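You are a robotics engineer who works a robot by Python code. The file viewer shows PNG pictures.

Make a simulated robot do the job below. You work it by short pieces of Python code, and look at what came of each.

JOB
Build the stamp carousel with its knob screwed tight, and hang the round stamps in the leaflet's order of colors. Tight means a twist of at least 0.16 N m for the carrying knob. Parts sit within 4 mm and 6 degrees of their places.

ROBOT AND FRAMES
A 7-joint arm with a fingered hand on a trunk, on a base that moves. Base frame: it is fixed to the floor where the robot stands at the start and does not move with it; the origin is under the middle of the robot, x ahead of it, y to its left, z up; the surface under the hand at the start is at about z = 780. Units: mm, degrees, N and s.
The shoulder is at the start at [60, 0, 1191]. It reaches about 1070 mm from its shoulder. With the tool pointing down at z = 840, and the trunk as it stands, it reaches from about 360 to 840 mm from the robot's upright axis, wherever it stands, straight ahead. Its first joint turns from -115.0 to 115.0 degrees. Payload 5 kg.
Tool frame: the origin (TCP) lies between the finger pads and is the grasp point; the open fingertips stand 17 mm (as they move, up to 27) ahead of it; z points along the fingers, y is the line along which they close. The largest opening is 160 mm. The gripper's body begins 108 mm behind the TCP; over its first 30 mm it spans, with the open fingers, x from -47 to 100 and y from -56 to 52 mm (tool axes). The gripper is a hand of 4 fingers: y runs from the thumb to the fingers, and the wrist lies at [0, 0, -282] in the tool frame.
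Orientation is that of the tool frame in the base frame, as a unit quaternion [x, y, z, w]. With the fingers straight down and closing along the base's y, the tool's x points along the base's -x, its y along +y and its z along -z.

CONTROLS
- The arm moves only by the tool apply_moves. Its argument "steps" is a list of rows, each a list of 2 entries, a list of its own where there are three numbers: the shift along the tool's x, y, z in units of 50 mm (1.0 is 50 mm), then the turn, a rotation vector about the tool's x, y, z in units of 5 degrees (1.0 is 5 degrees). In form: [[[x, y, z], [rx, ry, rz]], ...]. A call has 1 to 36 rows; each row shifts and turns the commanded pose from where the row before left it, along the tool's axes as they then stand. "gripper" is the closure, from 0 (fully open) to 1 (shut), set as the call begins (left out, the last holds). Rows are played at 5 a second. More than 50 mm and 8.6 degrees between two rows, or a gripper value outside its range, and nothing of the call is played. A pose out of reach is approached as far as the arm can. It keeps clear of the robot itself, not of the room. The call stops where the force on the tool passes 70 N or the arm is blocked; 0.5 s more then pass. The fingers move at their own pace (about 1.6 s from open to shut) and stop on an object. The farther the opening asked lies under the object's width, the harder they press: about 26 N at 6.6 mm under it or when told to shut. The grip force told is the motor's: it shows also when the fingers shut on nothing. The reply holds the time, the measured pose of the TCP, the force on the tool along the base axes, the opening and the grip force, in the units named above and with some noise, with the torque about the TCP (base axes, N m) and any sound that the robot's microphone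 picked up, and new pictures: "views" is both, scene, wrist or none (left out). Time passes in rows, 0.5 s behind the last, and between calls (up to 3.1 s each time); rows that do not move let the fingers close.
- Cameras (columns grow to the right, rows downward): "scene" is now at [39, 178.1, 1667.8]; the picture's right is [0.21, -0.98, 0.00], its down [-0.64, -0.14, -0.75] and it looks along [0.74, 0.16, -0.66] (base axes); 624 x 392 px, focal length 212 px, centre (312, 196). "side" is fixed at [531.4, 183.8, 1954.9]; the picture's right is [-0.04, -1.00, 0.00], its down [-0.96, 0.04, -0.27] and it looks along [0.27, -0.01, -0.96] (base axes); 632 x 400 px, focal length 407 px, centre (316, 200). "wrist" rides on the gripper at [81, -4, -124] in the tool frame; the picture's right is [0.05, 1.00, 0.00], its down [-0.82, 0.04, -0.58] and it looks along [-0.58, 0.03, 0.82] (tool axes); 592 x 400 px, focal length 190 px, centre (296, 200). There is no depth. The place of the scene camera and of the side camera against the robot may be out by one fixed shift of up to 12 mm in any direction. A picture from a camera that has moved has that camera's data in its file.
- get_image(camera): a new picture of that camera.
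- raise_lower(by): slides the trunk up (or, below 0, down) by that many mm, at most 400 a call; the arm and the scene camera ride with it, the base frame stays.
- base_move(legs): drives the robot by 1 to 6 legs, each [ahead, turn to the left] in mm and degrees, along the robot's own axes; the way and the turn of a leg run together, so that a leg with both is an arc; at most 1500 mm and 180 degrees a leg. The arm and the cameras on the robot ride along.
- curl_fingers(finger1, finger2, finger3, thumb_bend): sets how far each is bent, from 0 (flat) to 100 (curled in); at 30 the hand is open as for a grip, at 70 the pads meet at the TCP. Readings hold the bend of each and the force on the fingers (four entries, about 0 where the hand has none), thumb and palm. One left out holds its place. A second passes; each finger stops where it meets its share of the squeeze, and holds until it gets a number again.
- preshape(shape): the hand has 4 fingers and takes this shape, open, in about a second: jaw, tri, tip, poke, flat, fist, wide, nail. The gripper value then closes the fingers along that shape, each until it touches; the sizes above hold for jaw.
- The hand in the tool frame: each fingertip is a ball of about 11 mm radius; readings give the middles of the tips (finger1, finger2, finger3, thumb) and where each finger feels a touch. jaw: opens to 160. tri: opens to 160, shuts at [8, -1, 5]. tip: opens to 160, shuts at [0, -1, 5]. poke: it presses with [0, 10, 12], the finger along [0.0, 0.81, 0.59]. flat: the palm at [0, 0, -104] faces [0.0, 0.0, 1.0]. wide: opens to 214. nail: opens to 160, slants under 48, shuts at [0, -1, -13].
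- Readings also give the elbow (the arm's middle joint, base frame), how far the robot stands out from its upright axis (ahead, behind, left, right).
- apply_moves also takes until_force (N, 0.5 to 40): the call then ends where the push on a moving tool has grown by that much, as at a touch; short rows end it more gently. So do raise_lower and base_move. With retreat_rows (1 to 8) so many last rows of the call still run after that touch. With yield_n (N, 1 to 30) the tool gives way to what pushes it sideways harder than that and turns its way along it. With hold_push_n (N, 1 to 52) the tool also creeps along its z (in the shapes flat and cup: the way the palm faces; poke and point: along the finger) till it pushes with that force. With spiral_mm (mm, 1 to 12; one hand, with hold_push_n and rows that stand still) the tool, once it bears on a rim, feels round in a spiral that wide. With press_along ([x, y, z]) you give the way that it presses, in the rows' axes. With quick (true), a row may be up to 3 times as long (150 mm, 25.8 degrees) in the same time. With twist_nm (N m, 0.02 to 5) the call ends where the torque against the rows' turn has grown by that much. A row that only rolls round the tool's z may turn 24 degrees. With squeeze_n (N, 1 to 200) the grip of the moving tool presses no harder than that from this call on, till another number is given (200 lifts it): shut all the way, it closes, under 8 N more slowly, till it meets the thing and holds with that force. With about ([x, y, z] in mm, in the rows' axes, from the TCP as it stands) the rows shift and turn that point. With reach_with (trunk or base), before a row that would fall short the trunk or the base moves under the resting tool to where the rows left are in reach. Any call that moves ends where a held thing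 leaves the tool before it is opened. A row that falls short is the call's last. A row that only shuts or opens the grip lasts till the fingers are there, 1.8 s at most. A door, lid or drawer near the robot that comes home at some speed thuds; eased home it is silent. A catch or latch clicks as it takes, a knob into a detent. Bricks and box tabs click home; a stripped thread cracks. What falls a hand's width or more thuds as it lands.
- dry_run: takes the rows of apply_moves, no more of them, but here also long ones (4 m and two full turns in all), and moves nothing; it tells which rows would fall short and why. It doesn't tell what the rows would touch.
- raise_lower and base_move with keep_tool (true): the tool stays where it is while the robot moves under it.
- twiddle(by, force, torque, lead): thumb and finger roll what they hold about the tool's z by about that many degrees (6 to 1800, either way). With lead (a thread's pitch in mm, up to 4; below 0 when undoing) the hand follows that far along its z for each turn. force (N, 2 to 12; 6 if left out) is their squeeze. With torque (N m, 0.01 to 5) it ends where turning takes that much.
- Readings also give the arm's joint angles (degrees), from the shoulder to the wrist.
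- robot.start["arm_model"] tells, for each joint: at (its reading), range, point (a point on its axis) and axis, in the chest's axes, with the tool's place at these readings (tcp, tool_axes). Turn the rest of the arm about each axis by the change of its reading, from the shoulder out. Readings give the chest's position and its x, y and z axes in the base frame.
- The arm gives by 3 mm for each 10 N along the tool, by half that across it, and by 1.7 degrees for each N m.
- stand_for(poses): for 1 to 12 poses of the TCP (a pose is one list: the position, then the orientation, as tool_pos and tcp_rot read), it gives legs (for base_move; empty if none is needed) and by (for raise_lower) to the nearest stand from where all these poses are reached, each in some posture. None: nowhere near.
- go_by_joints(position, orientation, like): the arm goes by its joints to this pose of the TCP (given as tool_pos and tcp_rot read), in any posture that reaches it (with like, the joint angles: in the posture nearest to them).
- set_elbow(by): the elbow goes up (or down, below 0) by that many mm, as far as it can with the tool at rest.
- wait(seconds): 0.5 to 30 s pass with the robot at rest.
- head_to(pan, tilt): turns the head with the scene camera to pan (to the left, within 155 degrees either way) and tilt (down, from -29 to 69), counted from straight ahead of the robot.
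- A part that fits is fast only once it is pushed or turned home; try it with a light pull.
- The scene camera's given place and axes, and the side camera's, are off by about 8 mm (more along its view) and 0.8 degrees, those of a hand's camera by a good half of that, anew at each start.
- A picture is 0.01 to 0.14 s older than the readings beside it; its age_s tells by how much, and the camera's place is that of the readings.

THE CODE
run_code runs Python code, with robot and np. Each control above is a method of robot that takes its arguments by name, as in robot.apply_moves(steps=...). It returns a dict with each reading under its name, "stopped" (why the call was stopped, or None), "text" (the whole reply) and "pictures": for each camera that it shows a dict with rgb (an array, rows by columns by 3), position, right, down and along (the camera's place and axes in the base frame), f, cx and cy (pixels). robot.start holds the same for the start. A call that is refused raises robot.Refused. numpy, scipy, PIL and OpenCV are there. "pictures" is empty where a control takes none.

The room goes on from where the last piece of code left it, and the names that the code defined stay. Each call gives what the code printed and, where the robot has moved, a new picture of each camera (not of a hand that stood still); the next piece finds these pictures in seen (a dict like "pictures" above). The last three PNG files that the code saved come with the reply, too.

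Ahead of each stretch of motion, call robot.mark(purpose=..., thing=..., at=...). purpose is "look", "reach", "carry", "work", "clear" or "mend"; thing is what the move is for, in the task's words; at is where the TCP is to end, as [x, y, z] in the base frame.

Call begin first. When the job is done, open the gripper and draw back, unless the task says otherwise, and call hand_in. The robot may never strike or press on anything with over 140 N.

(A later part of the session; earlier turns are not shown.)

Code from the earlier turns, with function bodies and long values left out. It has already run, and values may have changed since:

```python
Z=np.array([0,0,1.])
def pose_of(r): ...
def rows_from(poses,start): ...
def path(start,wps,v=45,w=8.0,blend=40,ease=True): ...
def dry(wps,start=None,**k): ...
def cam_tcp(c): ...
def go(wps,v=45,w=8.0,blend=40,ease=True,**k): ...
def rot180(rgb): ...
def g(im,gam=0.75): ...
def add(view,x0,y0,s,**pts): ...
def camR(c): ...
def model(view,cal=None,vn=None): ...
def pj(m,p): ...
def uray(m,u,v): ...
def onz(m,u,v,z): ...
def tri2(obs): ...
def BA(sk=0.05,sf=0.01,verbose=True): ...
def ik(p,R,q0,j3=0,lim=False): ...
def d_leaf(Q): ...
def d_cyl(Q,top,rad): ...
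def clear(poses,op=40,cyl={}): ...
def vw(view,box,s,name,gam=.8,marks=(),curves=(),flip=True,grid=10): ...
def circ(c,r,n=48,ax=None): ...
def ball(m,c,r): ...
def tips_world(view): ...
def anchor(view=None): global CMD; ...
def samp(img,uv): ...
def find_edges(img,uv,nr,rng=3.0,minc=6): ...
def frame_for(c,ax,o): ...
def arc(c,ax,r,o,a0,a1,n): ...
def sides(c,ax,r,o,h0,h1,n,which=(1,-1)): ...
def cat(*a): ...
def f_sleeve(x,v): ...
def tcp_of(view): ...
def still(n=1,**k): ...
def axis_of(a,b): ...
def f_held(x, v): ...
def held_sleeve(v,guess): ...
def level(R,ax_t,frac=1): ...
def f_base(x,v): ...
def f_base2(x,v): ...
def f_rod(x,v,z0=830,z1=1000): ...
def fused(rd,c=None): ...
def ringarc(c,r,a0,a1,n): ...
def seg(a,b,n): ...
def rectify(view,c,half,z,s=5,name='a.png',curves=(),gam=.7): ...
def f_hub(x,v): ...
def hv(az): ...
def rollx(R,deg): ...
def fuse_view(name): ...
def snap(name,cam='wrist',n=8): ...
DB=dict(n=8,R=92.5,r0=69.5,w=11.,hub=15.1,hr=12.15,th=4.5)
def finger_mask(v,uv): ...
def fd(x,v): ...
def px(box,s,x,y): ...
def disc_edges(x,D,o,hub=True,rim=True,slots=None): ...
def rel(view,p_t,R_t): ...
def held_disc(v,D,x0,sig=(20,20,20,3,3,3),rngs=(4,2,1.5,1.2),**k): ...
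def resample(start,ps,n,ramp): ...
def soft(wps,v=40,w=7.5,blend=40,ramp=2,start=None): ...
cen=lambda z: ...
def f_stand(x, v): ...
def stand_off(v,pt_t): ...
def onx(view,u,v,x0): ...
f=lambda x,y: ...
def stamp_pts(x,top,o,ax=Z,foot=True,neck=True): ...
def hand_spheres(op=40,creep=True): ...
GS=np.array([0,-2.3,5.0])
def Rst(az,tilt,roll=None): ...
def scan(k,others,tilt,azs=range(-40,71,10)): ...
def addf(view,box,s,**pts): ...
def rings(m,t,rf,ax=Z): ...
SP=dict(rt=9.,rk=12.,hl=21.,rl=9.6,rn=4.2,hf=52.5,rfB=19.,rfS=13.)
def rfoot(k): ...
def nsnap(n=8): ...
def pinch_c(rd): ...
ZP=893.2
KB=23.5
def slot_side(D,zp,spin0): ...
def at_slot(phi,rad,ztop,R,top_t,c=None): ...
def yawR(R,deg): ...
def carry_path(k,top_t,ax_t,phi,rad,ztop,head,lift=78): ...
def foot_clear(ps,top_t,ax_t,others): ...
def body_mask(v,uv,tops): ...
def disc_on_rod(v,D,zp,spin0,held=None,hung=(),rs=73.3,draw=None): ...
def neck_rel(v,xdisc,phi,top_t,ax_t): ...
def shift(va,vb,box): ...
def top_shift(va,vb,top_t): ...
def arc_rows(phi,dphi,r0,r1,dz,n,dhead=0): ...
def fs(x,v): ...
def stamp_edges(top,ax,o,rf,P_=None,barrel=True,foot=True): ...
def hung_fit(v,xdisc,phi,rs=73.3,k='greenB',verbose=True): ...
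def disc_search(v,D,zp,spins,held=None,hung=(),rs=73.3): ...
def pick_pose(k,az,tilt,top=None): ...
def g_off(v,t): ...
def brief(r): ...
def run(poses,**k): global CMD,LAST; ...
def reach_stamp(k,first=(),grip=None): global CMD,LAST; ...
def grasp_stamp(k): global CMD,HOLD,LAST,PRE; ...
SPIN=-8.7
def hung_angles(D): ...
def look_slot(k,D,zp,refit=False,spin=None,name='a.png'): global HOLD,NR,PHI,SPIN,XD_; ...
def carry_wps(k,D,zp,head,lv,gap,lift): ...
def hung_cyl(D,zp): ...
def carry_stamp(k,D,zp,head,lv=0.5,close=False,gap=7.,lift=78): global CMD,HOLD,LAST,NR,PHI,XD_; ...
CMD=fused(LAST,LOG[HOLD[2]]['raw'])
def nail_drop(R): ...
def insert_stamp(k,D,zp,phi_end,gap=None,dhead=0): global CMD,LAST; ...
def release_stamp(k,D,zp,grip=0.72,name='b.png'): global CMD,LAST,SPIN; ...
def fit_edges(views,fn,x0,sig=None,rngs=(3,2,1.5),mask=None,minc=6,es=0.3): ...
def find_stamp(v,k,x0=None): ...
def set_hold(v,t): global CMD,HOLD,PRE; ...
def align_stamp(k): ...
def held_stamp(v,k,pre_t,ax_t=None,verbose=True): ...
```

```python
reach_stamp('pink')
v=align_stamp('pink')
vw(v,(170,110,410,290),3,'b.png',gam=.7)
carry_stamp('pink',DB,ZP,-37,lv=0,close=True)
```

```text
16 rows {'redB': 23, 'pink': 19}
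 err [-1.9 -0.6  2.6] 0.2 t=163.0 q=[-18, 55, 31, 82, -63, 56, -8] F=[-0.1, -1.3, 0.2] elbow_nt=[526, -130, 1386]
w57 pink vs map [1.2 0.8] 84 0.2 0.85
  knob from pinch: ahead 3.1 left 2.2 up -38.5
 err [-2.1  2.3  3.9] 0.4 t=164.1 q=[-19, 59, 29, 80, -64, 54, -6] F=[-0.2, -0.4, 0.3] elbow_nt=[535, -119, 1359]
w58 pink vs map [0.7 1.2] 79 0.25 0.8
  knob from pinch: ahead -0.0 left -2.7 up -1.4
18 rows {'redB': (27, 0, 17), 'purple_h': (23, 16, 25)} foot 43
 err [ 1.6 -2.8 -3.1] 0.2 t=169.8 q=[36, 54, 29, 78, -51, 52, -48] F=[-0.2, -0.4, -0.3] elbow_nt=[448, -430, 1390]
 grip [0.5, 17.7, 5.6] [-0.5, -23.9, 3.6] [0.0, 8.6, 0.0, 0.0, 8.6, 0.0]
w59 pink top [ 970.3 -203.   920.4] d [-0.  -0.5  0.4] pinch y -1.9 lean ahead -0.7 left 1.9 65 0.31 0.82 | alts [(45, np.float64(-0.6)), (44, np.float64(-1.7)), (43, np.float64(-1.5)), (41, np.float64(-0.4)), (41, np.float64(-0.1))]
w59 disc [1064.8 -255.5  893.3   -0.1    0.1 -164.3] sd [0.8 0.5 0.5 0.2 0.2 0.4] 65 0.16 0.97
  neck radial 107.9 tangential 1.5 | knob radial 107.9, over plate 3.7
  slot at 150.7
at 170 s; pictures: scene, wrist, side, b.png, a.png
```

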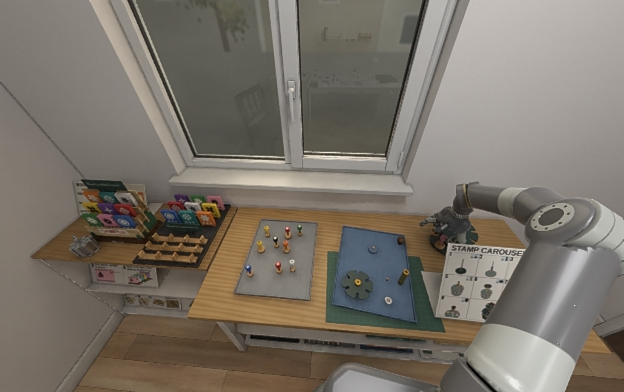

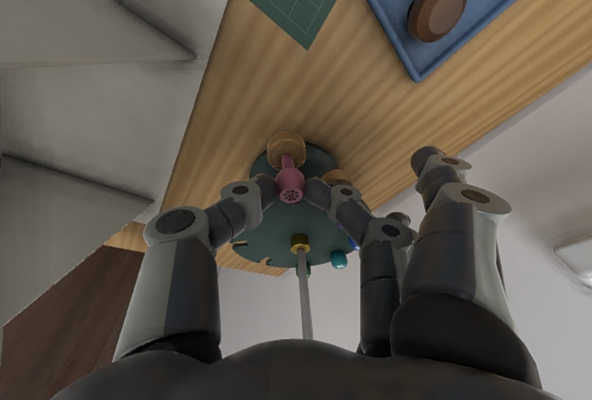

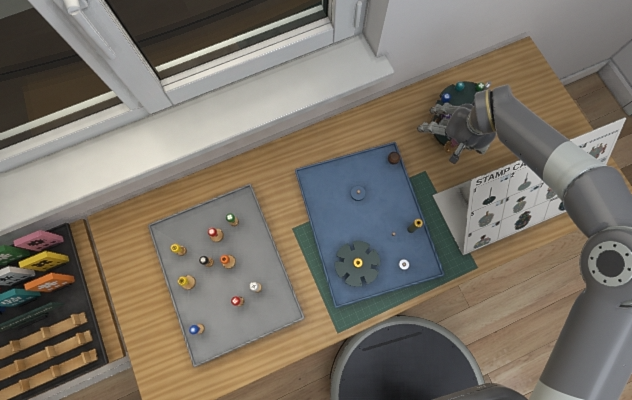

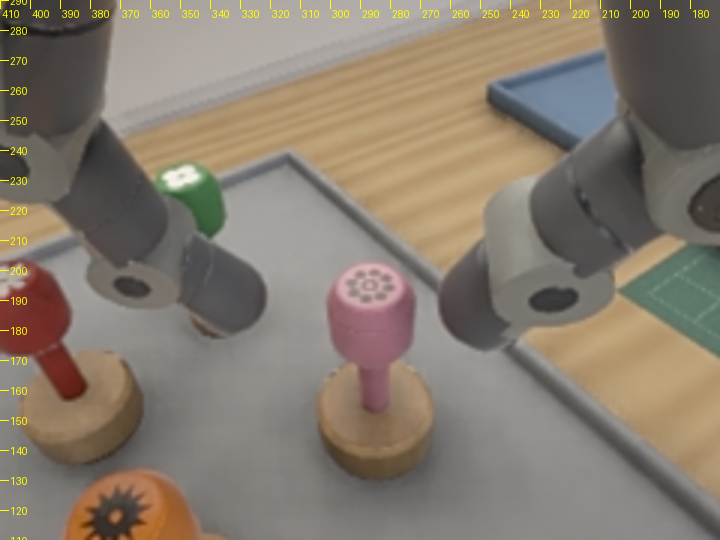

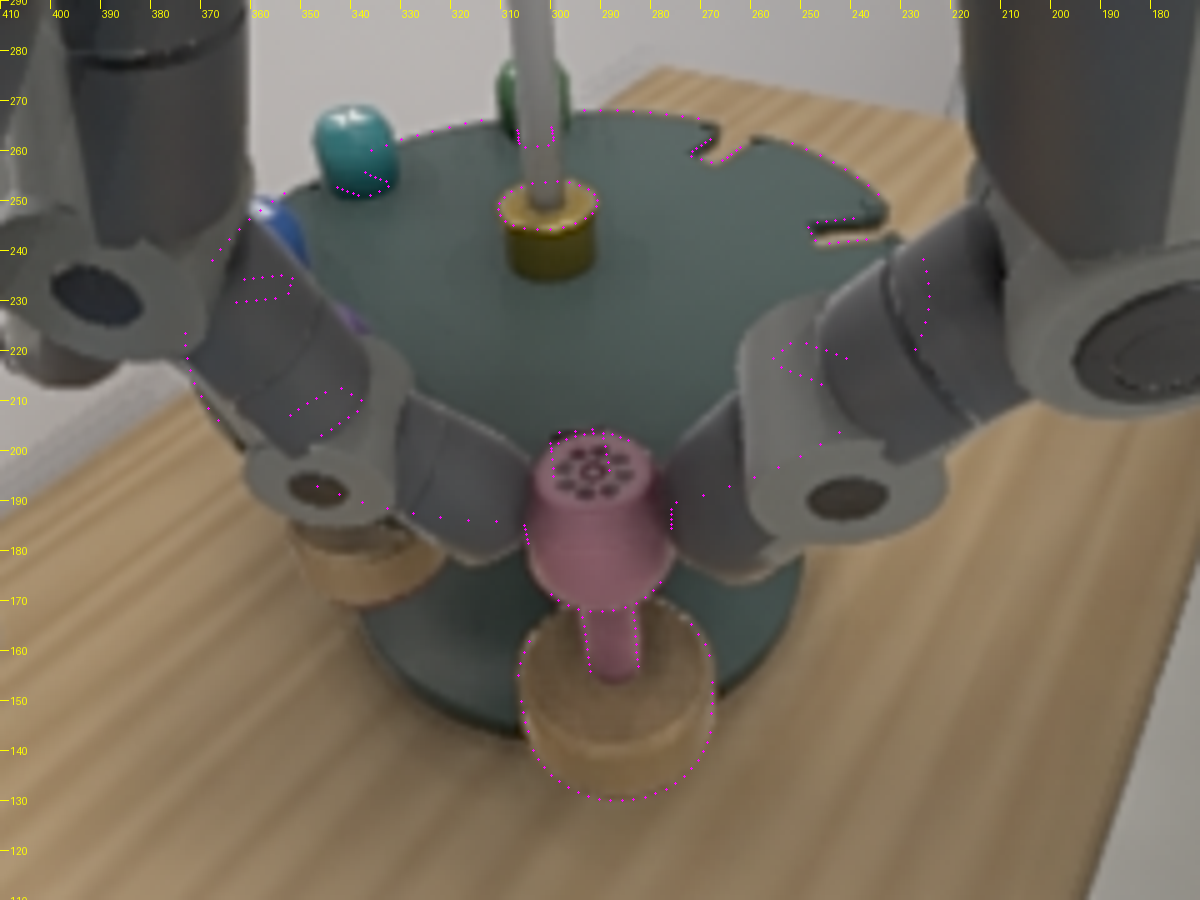

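```python
insert_stamp('pink',DB,ZP,104)
ok=68.5<NR['krad']<74.5 and 0.5<NR['gap']<6
print(ok)
if ok: release_stamp('pink',DB,ZP)
```

```text
nail under knob -0.8 {'purple_h': (8, 7, 1)} {}
 err [ 0.3 -1.5 -2.1] 0.2 t=171.9 q=[35, 58, 29, 69, -51, 57, -54] F=[0.5, 1.1, 0.0] elbow_nt=[460, -433, 1366]
 err [ 2.  -0.7 -0.8] 0.2 t=174.3 q=[28, 66, 27, 53, -52, 65, -58] F=[0.1, -0.7, 1.0] elbow_nt=[503, -409, 1324]
  top shift (array([ 0.1 , -0.05], dtype=float32), 0.94)
w60 disc [1064.7 -254.   893.4   -0.1    0.2 -209.4] sd [0.2 0.4 0.4 0.2 0.2 0.2] 52 0.25 1.0
  neck radial 72.1 tangential -1.7 | knob radial 72.3, over plate 4.3
  slot at 105.6
True
 err [-0.6 -1.8 -0.9] 0.2 t=177.0 q=[29, 59, 28, 60, -51, 65, -56] F=[-0.4, -0.1, -0.1] elbow_nt=[482, -403, 1365]
w61 disc [1064.2 -254.9  893.3   -0.2    0.1 -209.4] sd [0.2 0.3 0.4 0.3 0.2 0.2] 61 0.22 1.0
  disc turned by -0.0 on release
  hung purple: radial 72.7 tangential 0.9 top over plate 23.3 [1.1 0.6 1.3] 27 0.26
  hung pink: radial 74.1 tangential -0.1 top over plate 22.7 [0.7 0.5 1. ] 31 0.24
at 177 s; pictures: scene, wrist, side, a.png, b.png
```

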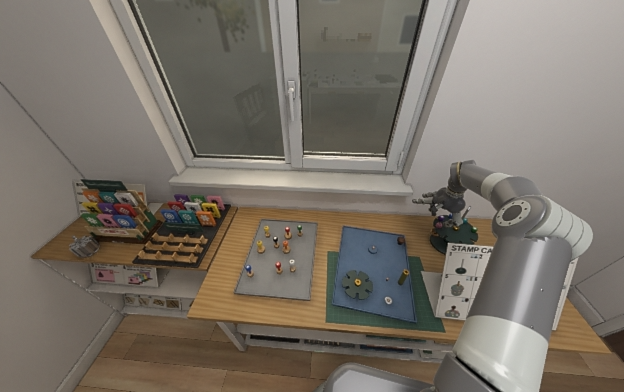

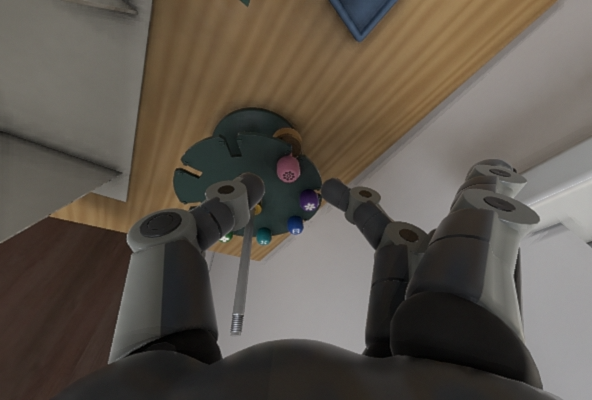

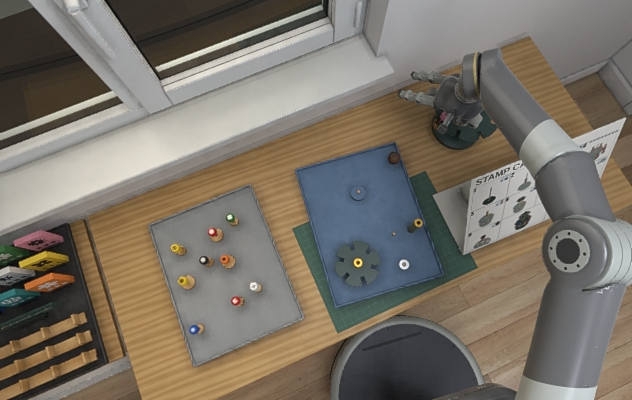

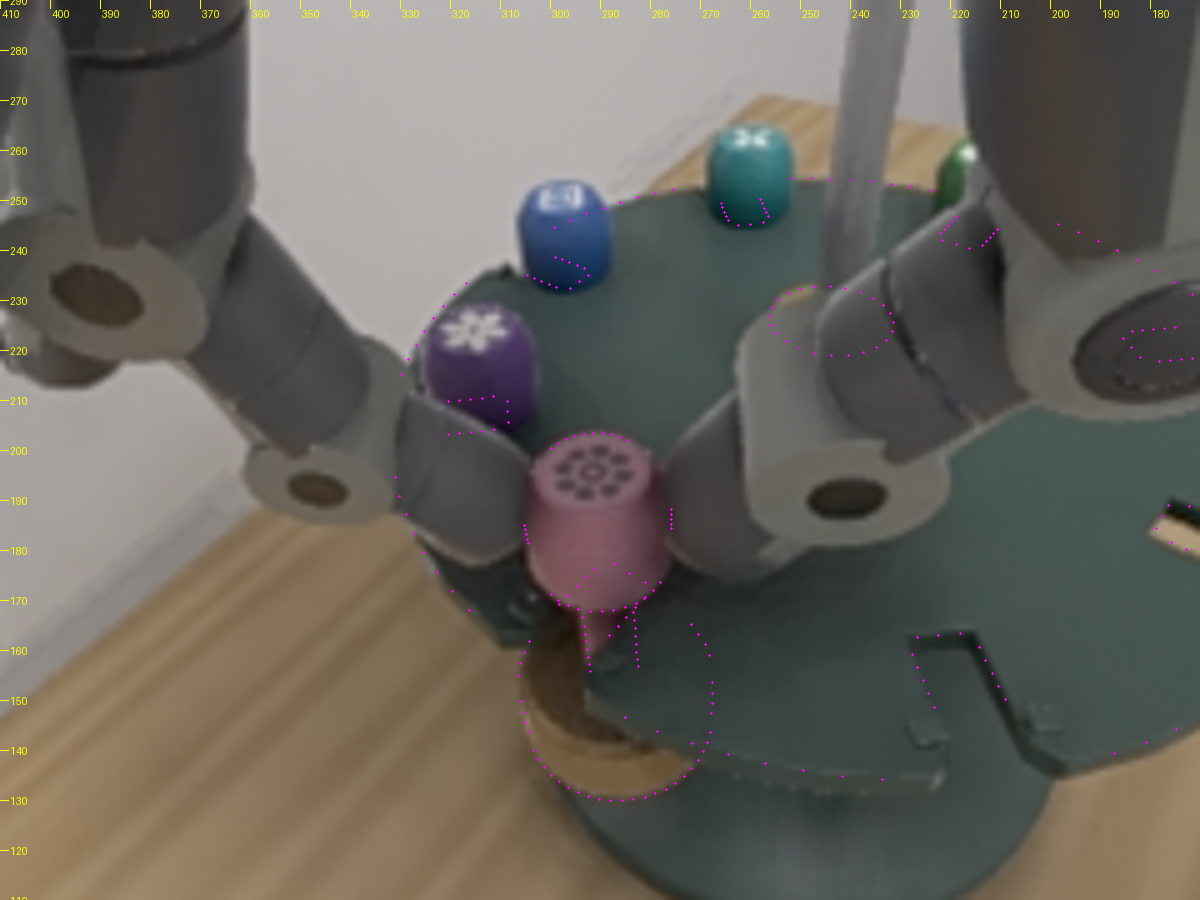

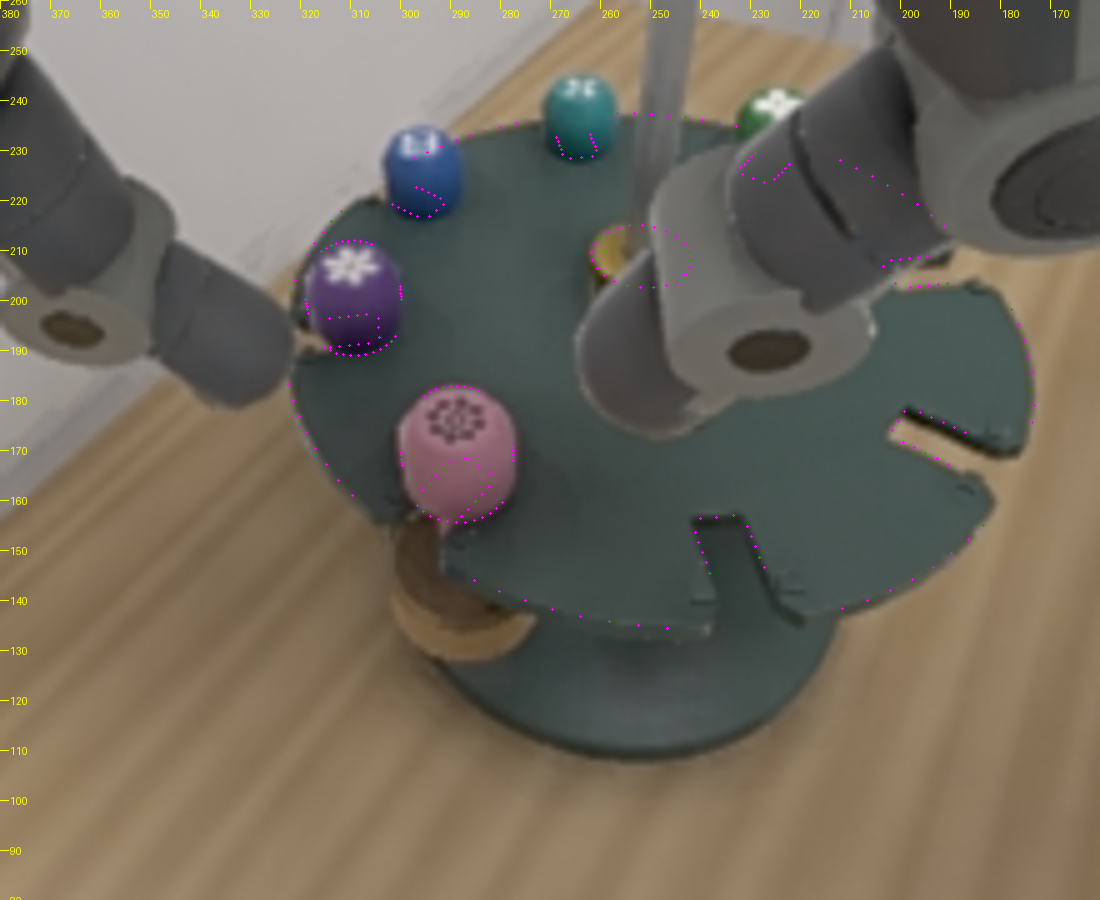

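```python
reach_stamp('redB')
v=align_stamp('redB')
vw(v,(170,110,410,290),3,'b.png',gam=.7)
carry_stamp('redB',DB,ZP,-37,lv=0,close=True)
```

```text
18 rows {'redB': 19}
 err [0.8 0.5 3.6] 0.3 t=181.1 q=[-31, 70, 26, 47, -61, 75, -15] F=[0.0, 0.4, -0.4] elbow_nt=[534, -46, 1286]
w62 redB vs map [1.7 0.7] 81 0.18 0.94
  knob from pinch: ahead 1.0 left 1.3 up -39.4
 err [1.3 1.3 2.7] 0.2 t=182.2 q=[-31, 75, 27, 44, -63, 73, -14] F=[1.1, -0.3, 0.1] elbow_nt=[538, -40, 1260]
w63 redB vs map [2.1 0.3] 83 0.18 0.84
  knob from pinch: ahead 0.2 left -1.7 up 0.7
20 rows {'pink_h': (23, 18, 25)} foot 15
 err [ 2.2 -0.2 -4.5] 0.3 t=187.9 q=[36, 55, 29, 78, -52, 52, -48] F=[-0.1, -0.2, -0.2] elbow_nt=[452, -426, 1388]
 grip [-0.4, 18.3, 5.6] [-0.7, -23.3, 4.6] [0.1, 8.9, 0.1, 0.1, 8.9, 0.0]
w64 redB top [ 971.5 -200.3  919.6] d [ 0.  -0.2  1.3] pinch y -1.3 lean ahead -2.5 left 2.1 55 0.18 0.93 | alts [(42, np.float64(-2.5)), (40, np.float64(-1.0)), (39, np.float64(-0.9)), (35, np.float64(-1.0)), (33, np.float64(-1.4))]
w64 disc [1065.6 -256.4  893.6   -0.3    0.2 -211.1] sd [0.7 0.5 0.4 0.2 0.2 0.5] 50 0.19 1.0
  neck radial 108.5 tangential 1.8 | knob radial 108.6, over plate 2.6
  slot at 148.9
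at 188 s; pictures: scene, wrist, side, b.png, a.png
```

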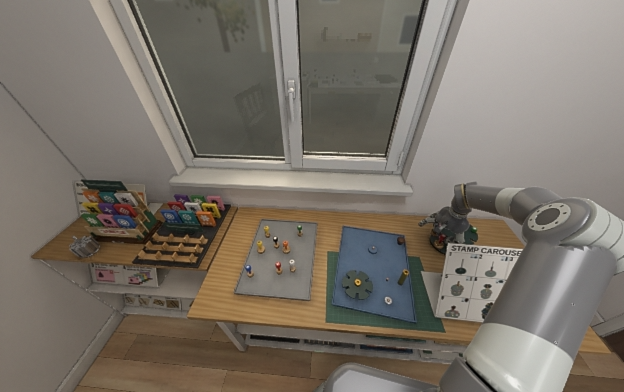

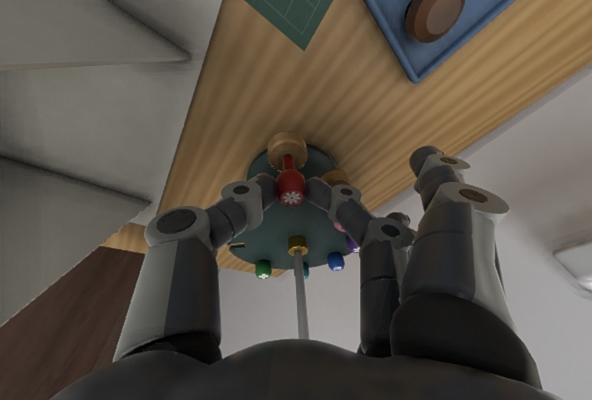

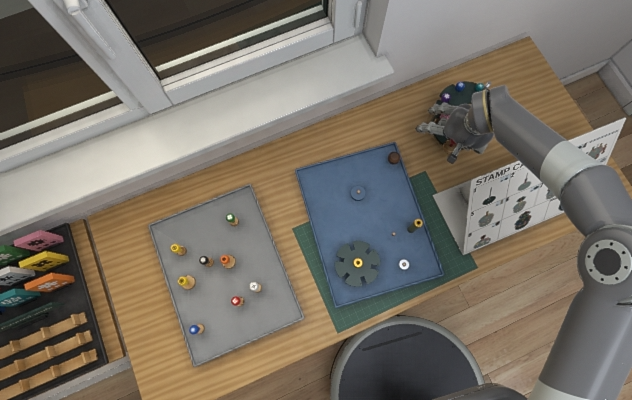

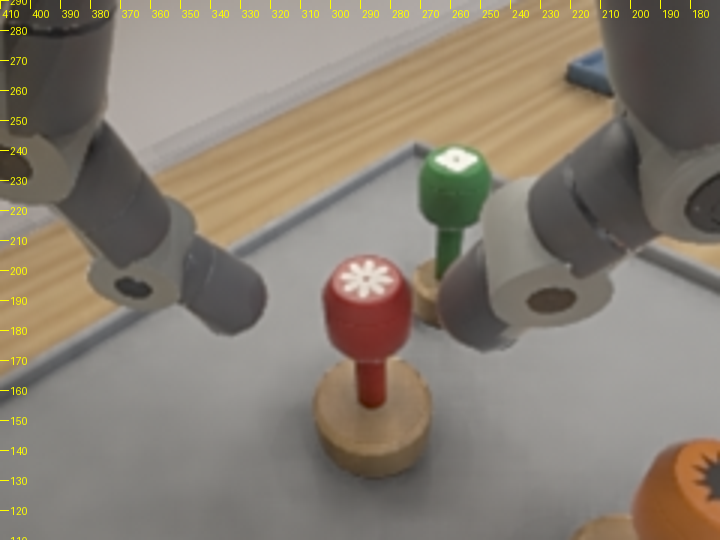

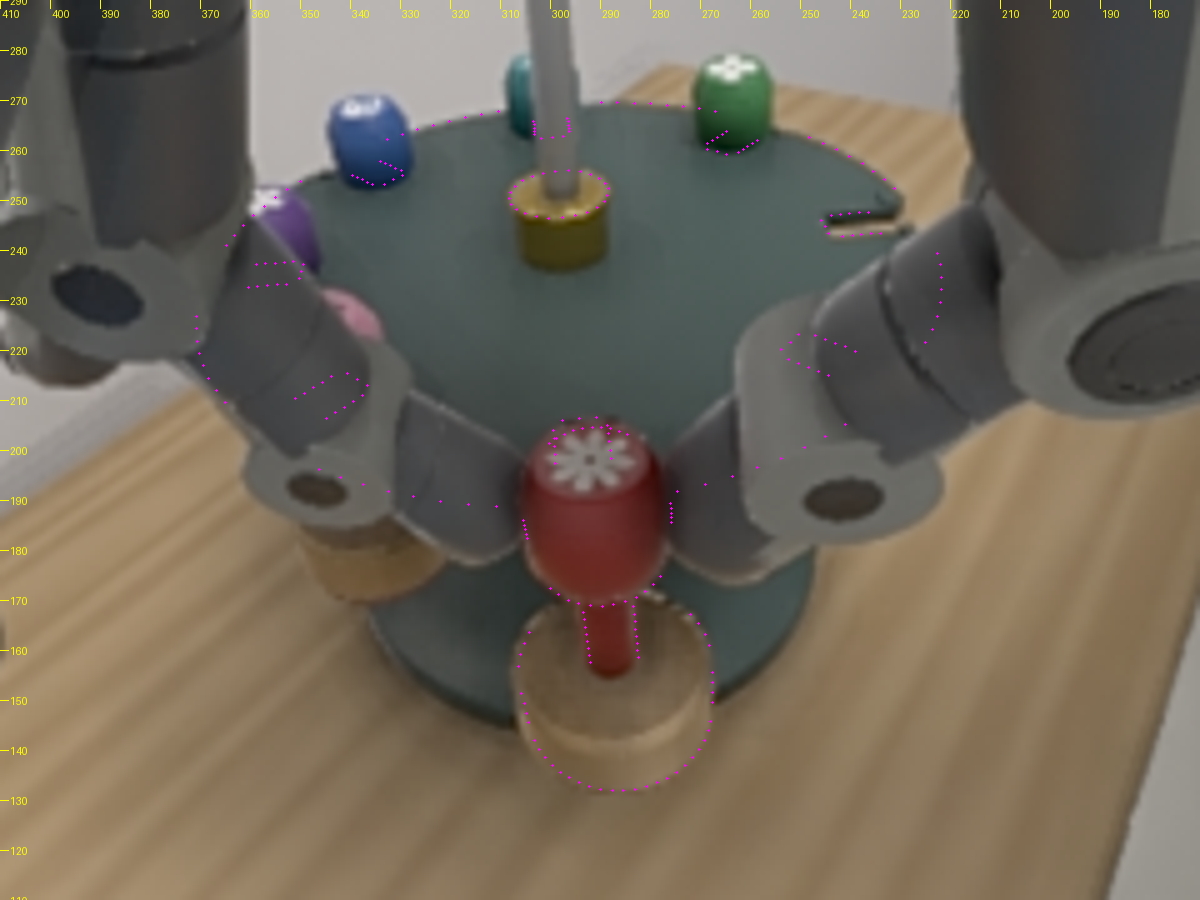

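```python
insert_stamp('redB',DB,ZP,104)
ok=68.5<NR['krad']<74.5 and 0.5<NR['gap']<6
print(ok)
if ok: release_stamp('redB',DB,ZP)
```

```text
nail under knob 1.4 {'pink_h': (9, 7, 1)} {}
 err [ 3.2  3.1 -2. ] 0.2 t=190.2 q=[35, 59, 28, 68, -51, 57, -54] F=[-0.9, -0.5, -0.2] elbow_nt=[466, -432, 1363]
 err [ 1.4  1.9 -2.4] 0.2 t=192.6 q=[28, 65, 27, 54, -52, 65, -58] F=[0.7, -0.2, -0.4] elbow_nt=[501, -408, 1320]
  top shift (array([-0.06, -0.03], dtype=float32), 0.99)
w65 disc [1064.9 -254.8  893.6    0.     0.2 -253.7] sd [0.2 0.4 0.4 0.2 0.2 0.2] 56 0.22 0.98
  neck radial 72.0 tangential -2.4 | knob radial 72.4, over plate 5.1
  slot at 106.3
True
 err [ 2.5  3.1 -1.5] 0.2 t=195.4 q=[30, 60, 30, 60, -53, 66, -55] F=[1.0, 0.4, -0.3] elbow_nt=[483, -410, 1360]
w66 disc [1064.2 -254.9  894.    -0.3   -0.  -253.8] sd [0.2 0.3 0.4 0.3 0.2 0.2] 58 0.22 1.0
  disc turned by -0.0 on release
  hung pink: radial 74.0 tangential 0.2 top over plate 23.2 [1.2 0.7 1.1] 25 0.18
  hung redB: radial 77.5 tangential 0.5 top over plate 23.5 [0.7 0.5 1.1] 26 0.27
at 195 s; pictures: scene, wrist, side, a.png, b.png
```

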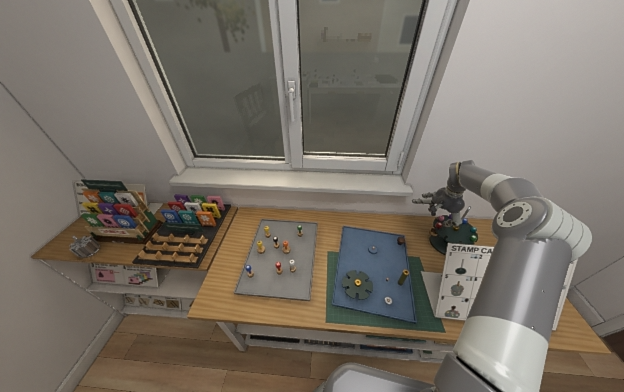

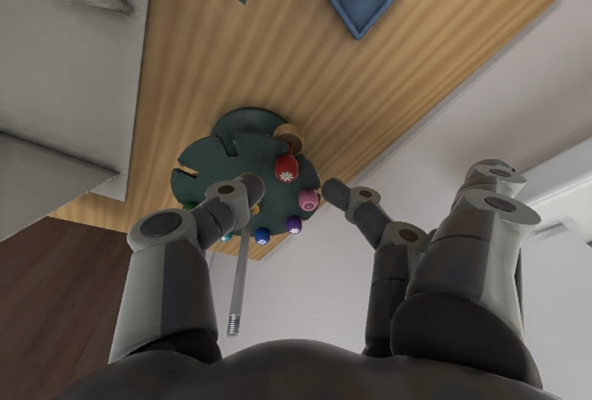

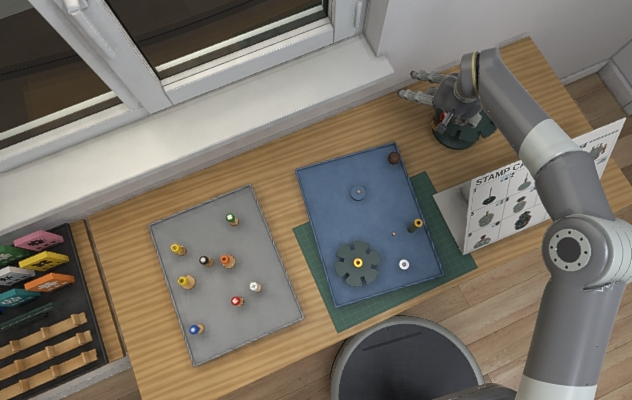

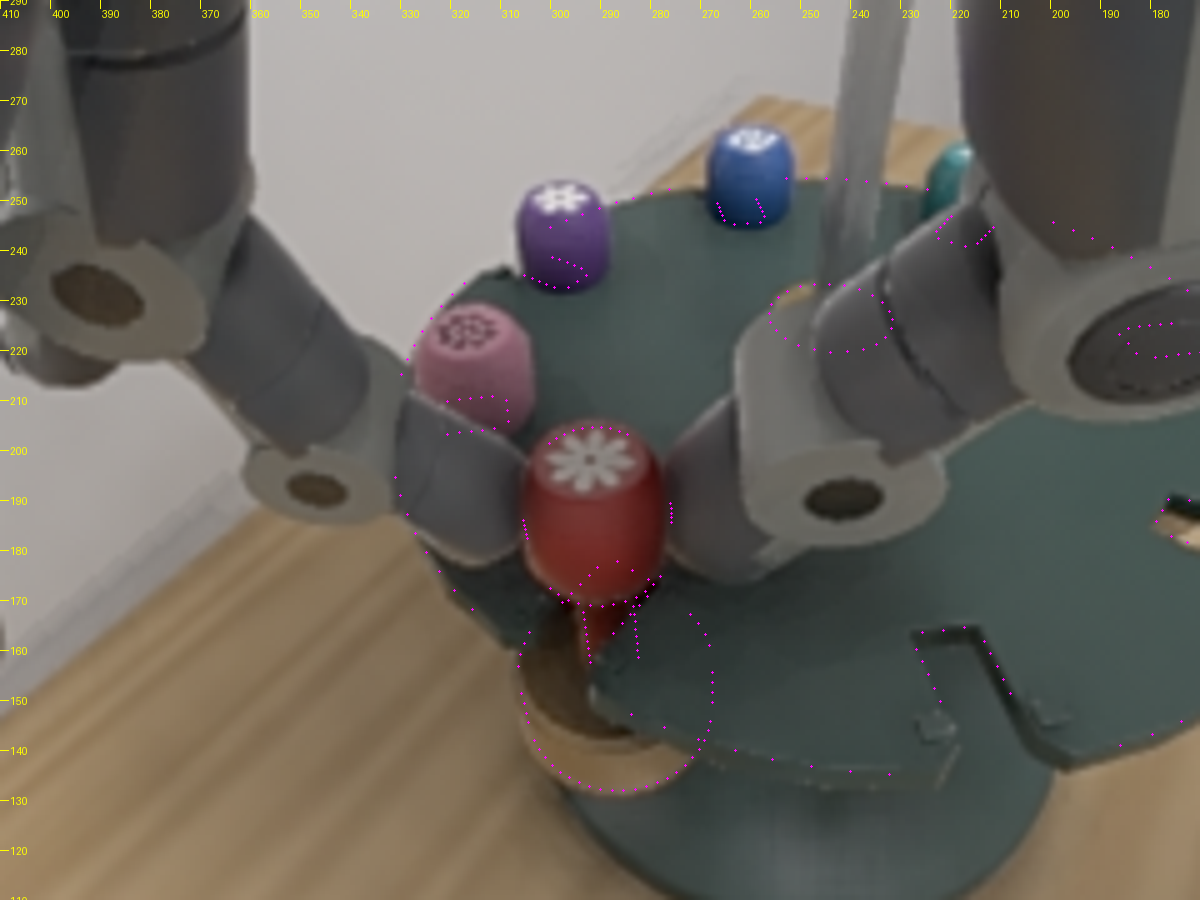

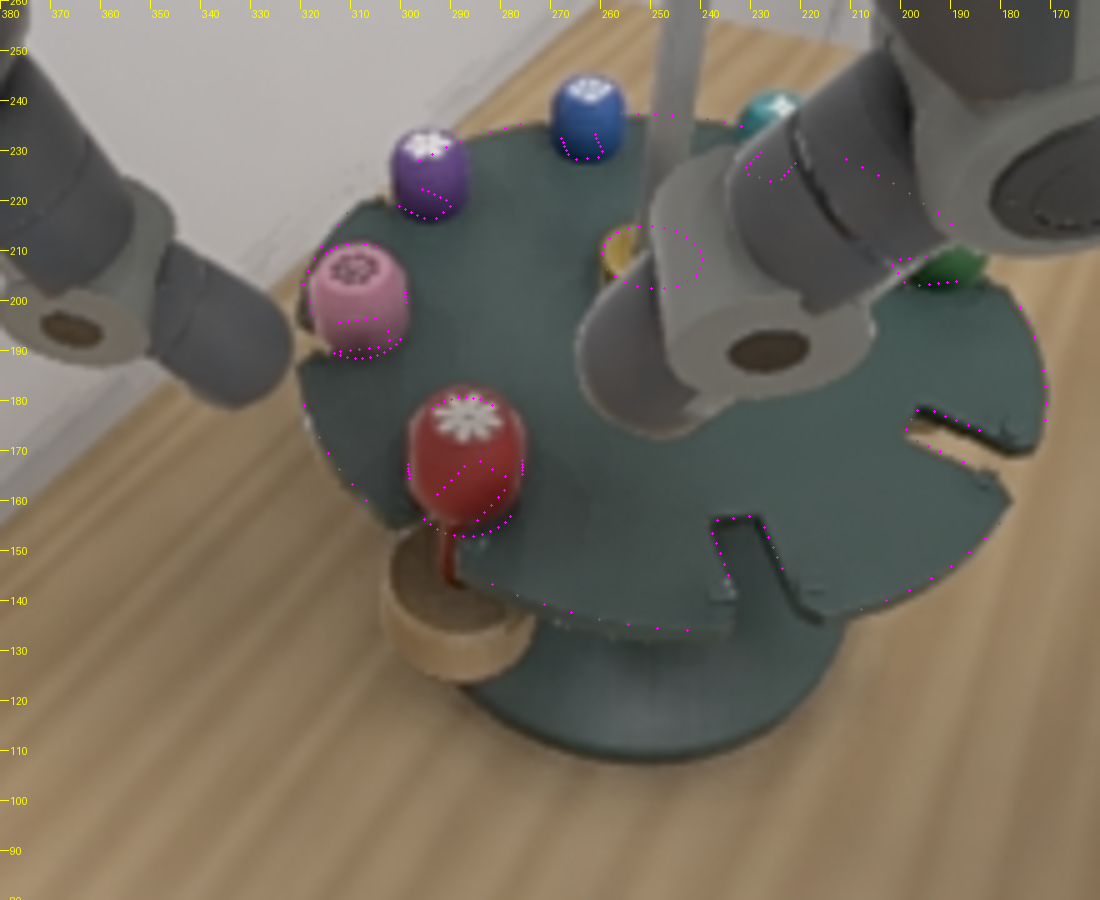

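```python
v=nsnap(20)
xd,inf=disc_on_rod(v,DB,ZP,SPIN,None,hung_angles(DB),73.3)
m=model(v)
def hung_full(v,xd,phi,k,rs=74,starts=((0,0),(5,0),(-5,0),(8,0))):
    dn=axis_of(xd[3],xd[4]);e=hv(phi);t=hv(phi+90);m=model(v)
    def geo(x):
        ax=dn+np.tan(np.radians(x[3]))*-e+np.tan(np.radians(x[4]))*t;ax/=np.linalg.norm(ax)
        return xd[:3]+e*x[0]+t*x[1]+dn*x[2]+ax*KB,ax
    def fn(x,v):
        top,ax=geo(x);P_=SP;o=m[0];rf=rfoot(k)
        return cat(arc(top,ax,P_['rt'],o,135,225,10),arc(top-ax*P_['hl'],ax,P_['rl'],o,-55,55,12),sides(top,ax,P_['rk'],o,-13.5,-9,5),arc(top-ax*P_['hb'],ax,rf,o,-70,70,22),sides(top,ax,rf,o,-P_['hb']+2,-P_['hf']-2,4))
    out=[]
    for a,b in starts:
        x,sd,inf=fit_edges([v],fn,[rs,0,0,a,b],sig=[3,.7,.7,5,2],rngs=(3,2,1.3),minc=4,mask=finger_mask)
        out.append((inf['n']*inf['inl']-20*inf['med'],x,sd,inf));print(x.round(1),sd.round(1),inf['n'],round(inf['med'],2),round(inf['inl'],2))
    _,x,sd,inf=max(out,key=lambda z:z[0]);return x,fn(x,v)[0]
x,E=hung_full(v,xd,SPIN+hung_angles(DB)[-1],'redB')
vw(v,(250,110,330,200),12,'a.png',gam=.6,curves=[pj(m,E)])
vw('w61',(250,110,330,200),12,'b.png',gam=.6)
vw(v,(250,110,330,200),12,'c.png',gam=.6)
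```

```text
w67 disc [1064.2 -254.9  894.    -0.2   -0.  -253.8] sd [0.2 0.3 0.4 0.3 0.2 0.2] 57 0.22 1.0
[77.8  0.  -0.   1.5  2.4] [0.4 0.3 0.6 0.4 0.3] 49 0.12 0.86
[76.6 -0.9  0.3  3.6  0.8] [0.3 0.3 0.6 0.4 0.3] 48 0.22 0.9
[75.4 -0.3  0.1 -8.7  0.2] [0.4 0.4 0.6 0.4 0.6] 31 0.37 0.68
[76.6 -0.8  0.3  3.5  0.9] [0.3 0.3 0.6 0.4 0.3] 47 0.23 0.87
at 195 s; pictures: a.png, b.png, c.png
```

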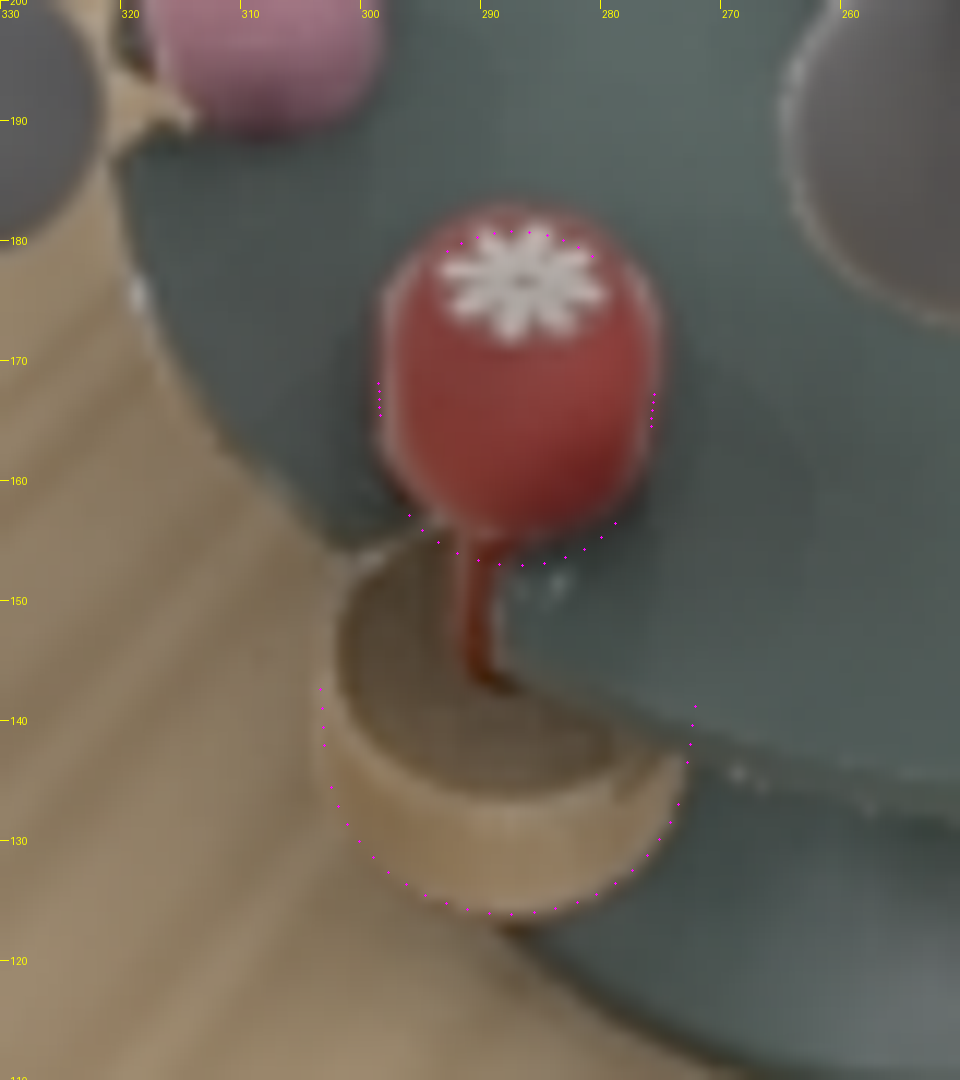

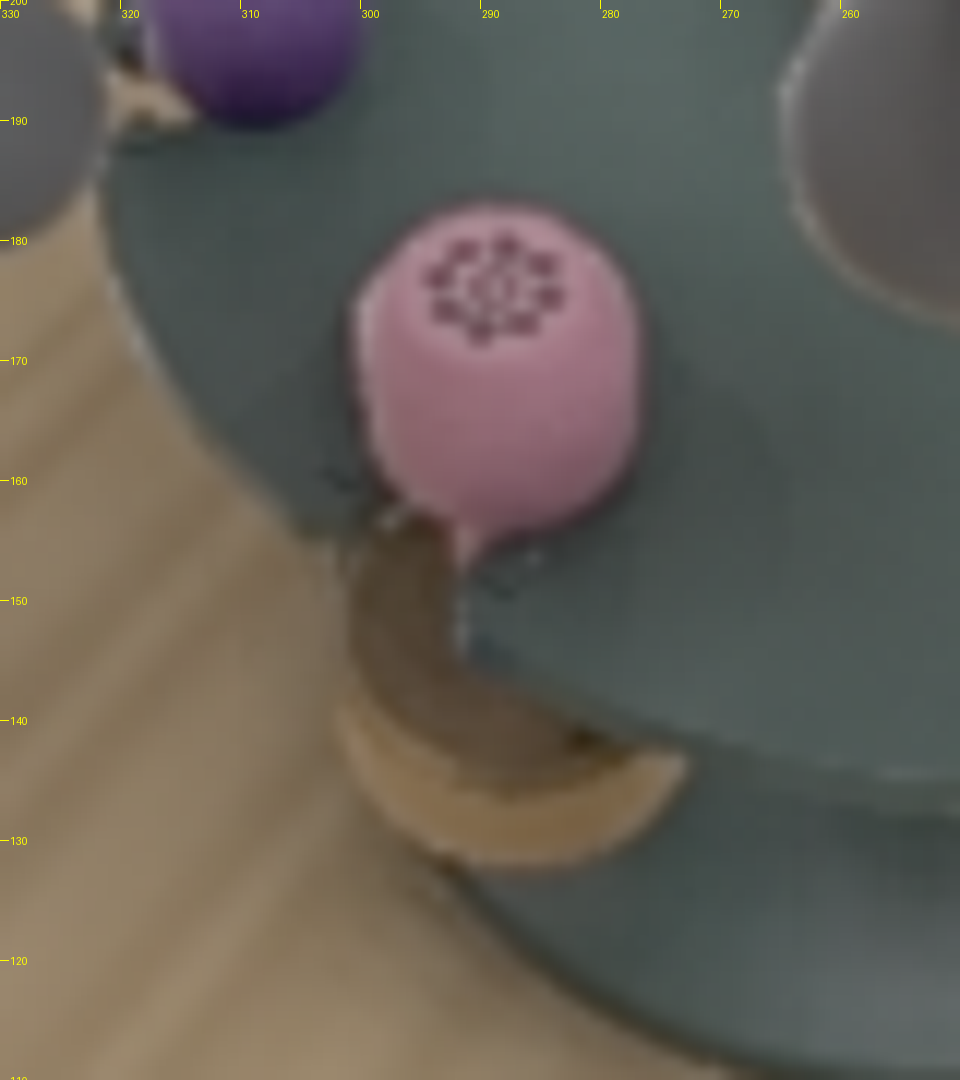

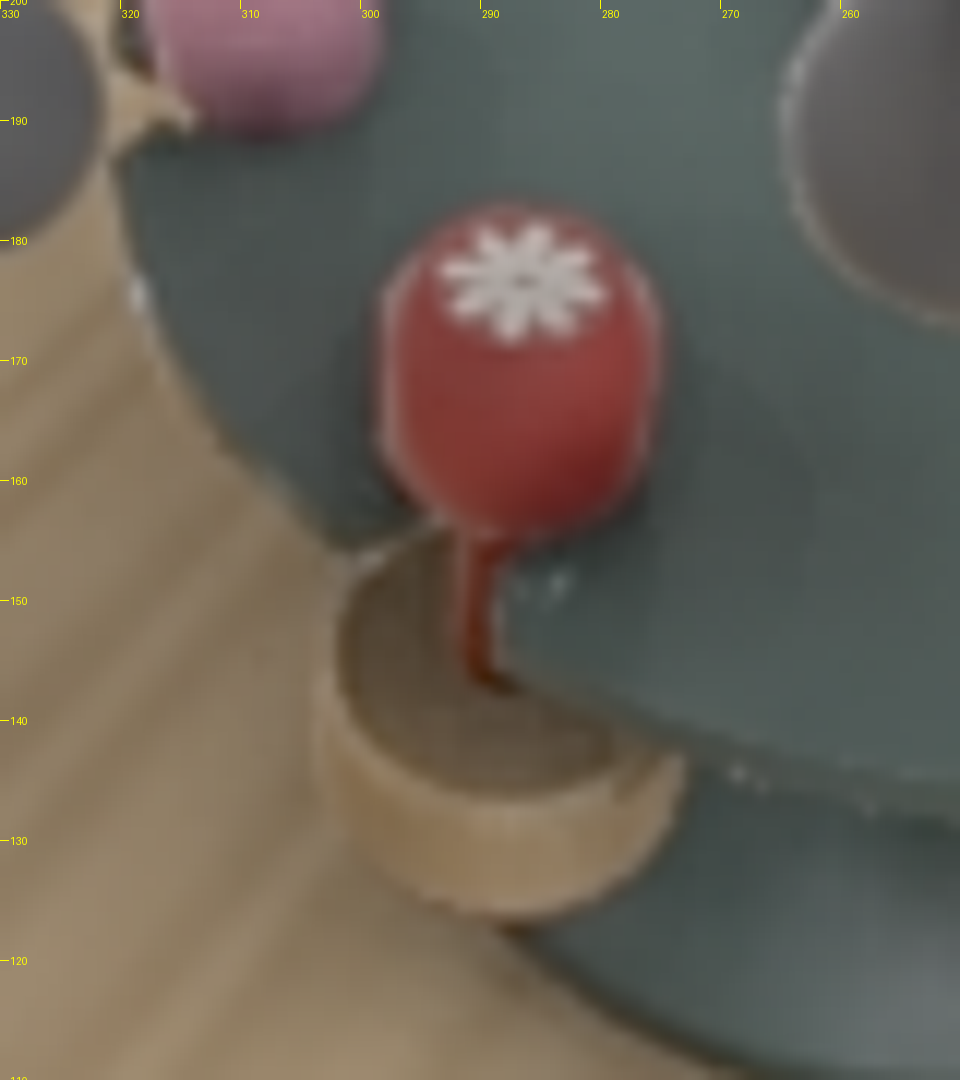

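```python
def hung_tilt(v,xd,phi,k,emb):
    m=model(v);e=hv(phi);t=hv(phi+90);top=onz(m,emb,xd[2]+KB+.3) 
    def fn(x,v):
        ax=Z+np.tan(np.radians(x[0]))*-e+np.tan(np.radians(x[1]))*t;ax/=np.linalg.norm(ax);P_=SP;o=m[0];rf=rfoot(k)
        return cat(arc(top-ax*P_['hb'],ax,rf,o,-70,70,22),sides(top,ax,rf,o,-P_['hb']+2,-P_['hf']-2,4))
    out=[]
    for a in(0,4,8):
        x,sd,inf=fit_edges([v],fn,[a,0],sig=[6,6],rngs=(2.5,2,1.3),minc=4);out.append((inf['n']*inf['inl']-20*inf['med'],x,inf))
    _,x,inf=max(out,key=lambda z:z[0]);d=top-xd[:3]
    print(k,'top radial %.1f tan %.1f; tilt (foot outward) %.1f, sideways %.1f'%(d@e,d@t,x[0],x[1]),inf['n'],round(inf['med'],2));return top,x
try:
    topR,x=hung_tilt('w67',xd,SPIN+hung_angles(DB)[-1],'redB',(286.7,176.8))
    hung_tilt('w61',np.array([1064.2,-254.9,893.3,-.2,.1,-209.4]),105.6,'pink',(289,176))
    hung_tilt('w51',np.array([1064.7,-254.4,894.3,-.3,.1,-118.2]),106.8,'blueB',(290.3,175.4))
except Exception as ex: print(repr(ex))
```

```text
TypeError("onz() missing 1 required positional argument: 'z'")
at 195 s; pictures: none, as the robot has not moved
```

```python
def hung_tilt(v,xd,phi,k,emb):
    m=model(v);e=hv(phi);t=hv(phi+90);top=onz(m,*emb,xd[2]+KB+.3) 
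    def fn(x,v):
        ax=Z+np.tan(np.radians(x[0]))*-e+np.tan(np.radians(x[1]))*t;ax/=np.linalg.norm(ax);P_=SP;o=m[0];rf=rfoot(k)
        return cat(arc(top-ax*P_['hb'],ax,rf,o,-70,70,22),sides(top,ax,rf,o,-P_['hb']+2,-P_['hf']-2,4))
    out=[]
    for a in(0,4,8):
        x,sd,inf=fit_edges([v],fn,[a,0],sig=[6,6],rngs=(2.5,2,1.3),minc=4);out.append((inf['n']*inf['inl']-20*inf['med'],x,inf))
    _,x,inf=max(out,key=lambda z:z[0]);d=top-xd[:3]
    print(k,'top radial %.1f tan %.1f; tilt (foot outward) %.1f, sideways %.1f'%(d@e,d@t,x[0],x[1]),inf['n'],round(inf['med'],2));return top,x
topR,x=hung_tilt('w67',xd,SPIN+hung_angles(DB)[-1],'redB',(286.7,176.8))
hung_tilt('w61',np.array([1064.2,-254.9,893.3,-.2,.1,-209.4]),105.6,'pink',(289,176))
hung_tilt('w51',np.array([1064.7,-254.4,894.3,-.3,.1,-118.2]),106.8,'blueB',(290.3,175.4))
# nubs on the empty slot
m=model('w67')
for uv in((237,141),(218,141.5)):
    q=onz(m,*uv,xd[2]+1.2)-xd[:3];print('nub',round(q@hv(151.2),1),round(q@hv(241.2),1))
vw('w67',(200,120,260,170),16,'a.png',gam=.5)
```

```text
redB top radial 74.7 tan -0.9; tilt (foot outward) 3.9, sideways 0.5 23 0.15
pink top radial 75.5 tan 0.9; tilt (foot outward) -2.0, sideways 1.1 21 0.08
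blueB top radial 73.9 tan 0.1; tilt (foot outward) -1.9, sideways 1.3 24 0.11
nub 84.8 -9.9
nub 86.7 8.1
at 195 s; pictures: a.png
```

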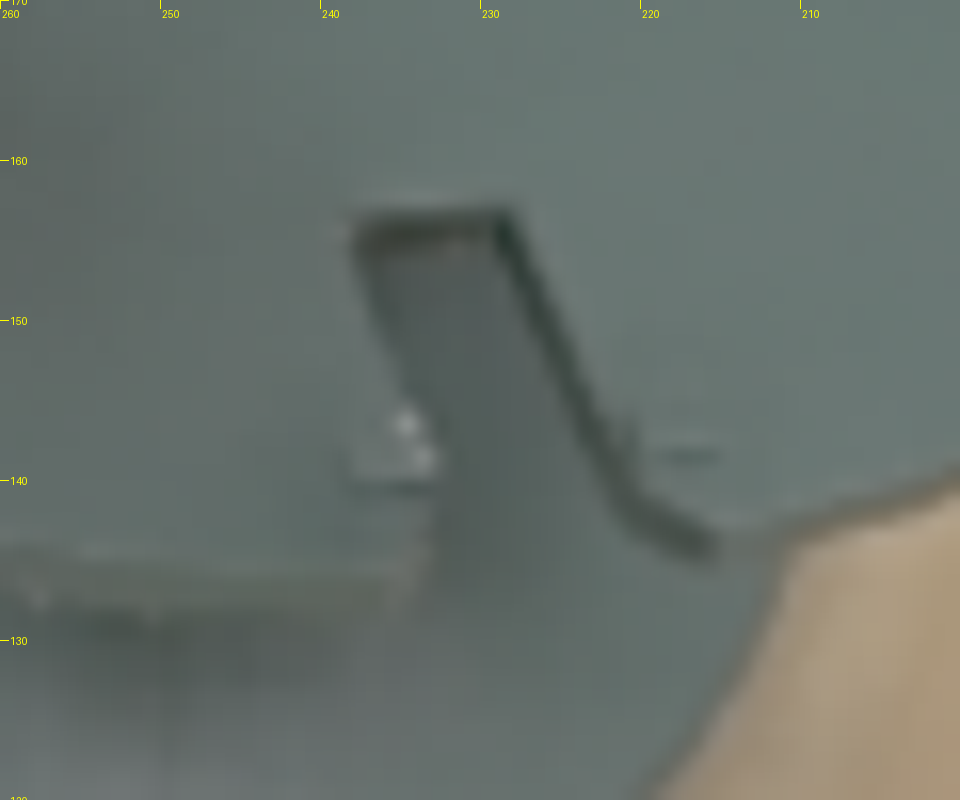

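```python
p,R=tcp_of('w67');p0,R0=CMD
pg,_=rel('w67',topR-Z*6.3-R@GS,R)
a=R0[:,1].copy();a[2]=0;a/=np.linalg.norm(a);hd_=np.cross(a,Z)
robot.mark(purpose='mend',thing='big red stamp, resting on the nubs of its slot',at=pg.round().tolist())
ps=soft([(pg+Z*22-hd_*3,R0),(pg,R0)],v=13,blend=10,ramp=1)
print(len(ps),(pg-p0).round(1),clear(ps,45,hung_cyl(DB,ZP)))
r=run(ps)
v=nsnap(10);m=model(v)
xd,inf=disc_on_rod(v,DB,ZP,SPIN,None,hung_angles(DB),73.3)
tp=topR+(xd[:3]-np.array([1064.2,-254.9,894.0]))
d,a,l=g_off(v,tp)
vw(v,(230,110,350,230),8,'a.png',gam=.6,marks=[pj(m,tp)])
```

```text
5 [ 15.1 -12.8 -45. ] {'rod': (42, 4, 6), 'pink_h': (27, 4, 0), 'redB_h': (9, 3, 6)}
 err [ 2.8  2.9 -2.3] 0.2 t=196.7 q=[29, 66, 28, 54, -53, 64, -57] F=[0.7, -1.1, -0.8] elbow_nt=[496, -413, 1319]
w68 disc [1064.8 -254.4  893.9   -0.2   -0.1 -253.8] sd [0.2 0.3 0.3 0.2 0.1 0.2] 62 0.21 0.95
  knob from pinch: ahead -0.5 left 0.3 up -0.8
at 197 s; pictures: scene, wrist, side, a.png
```

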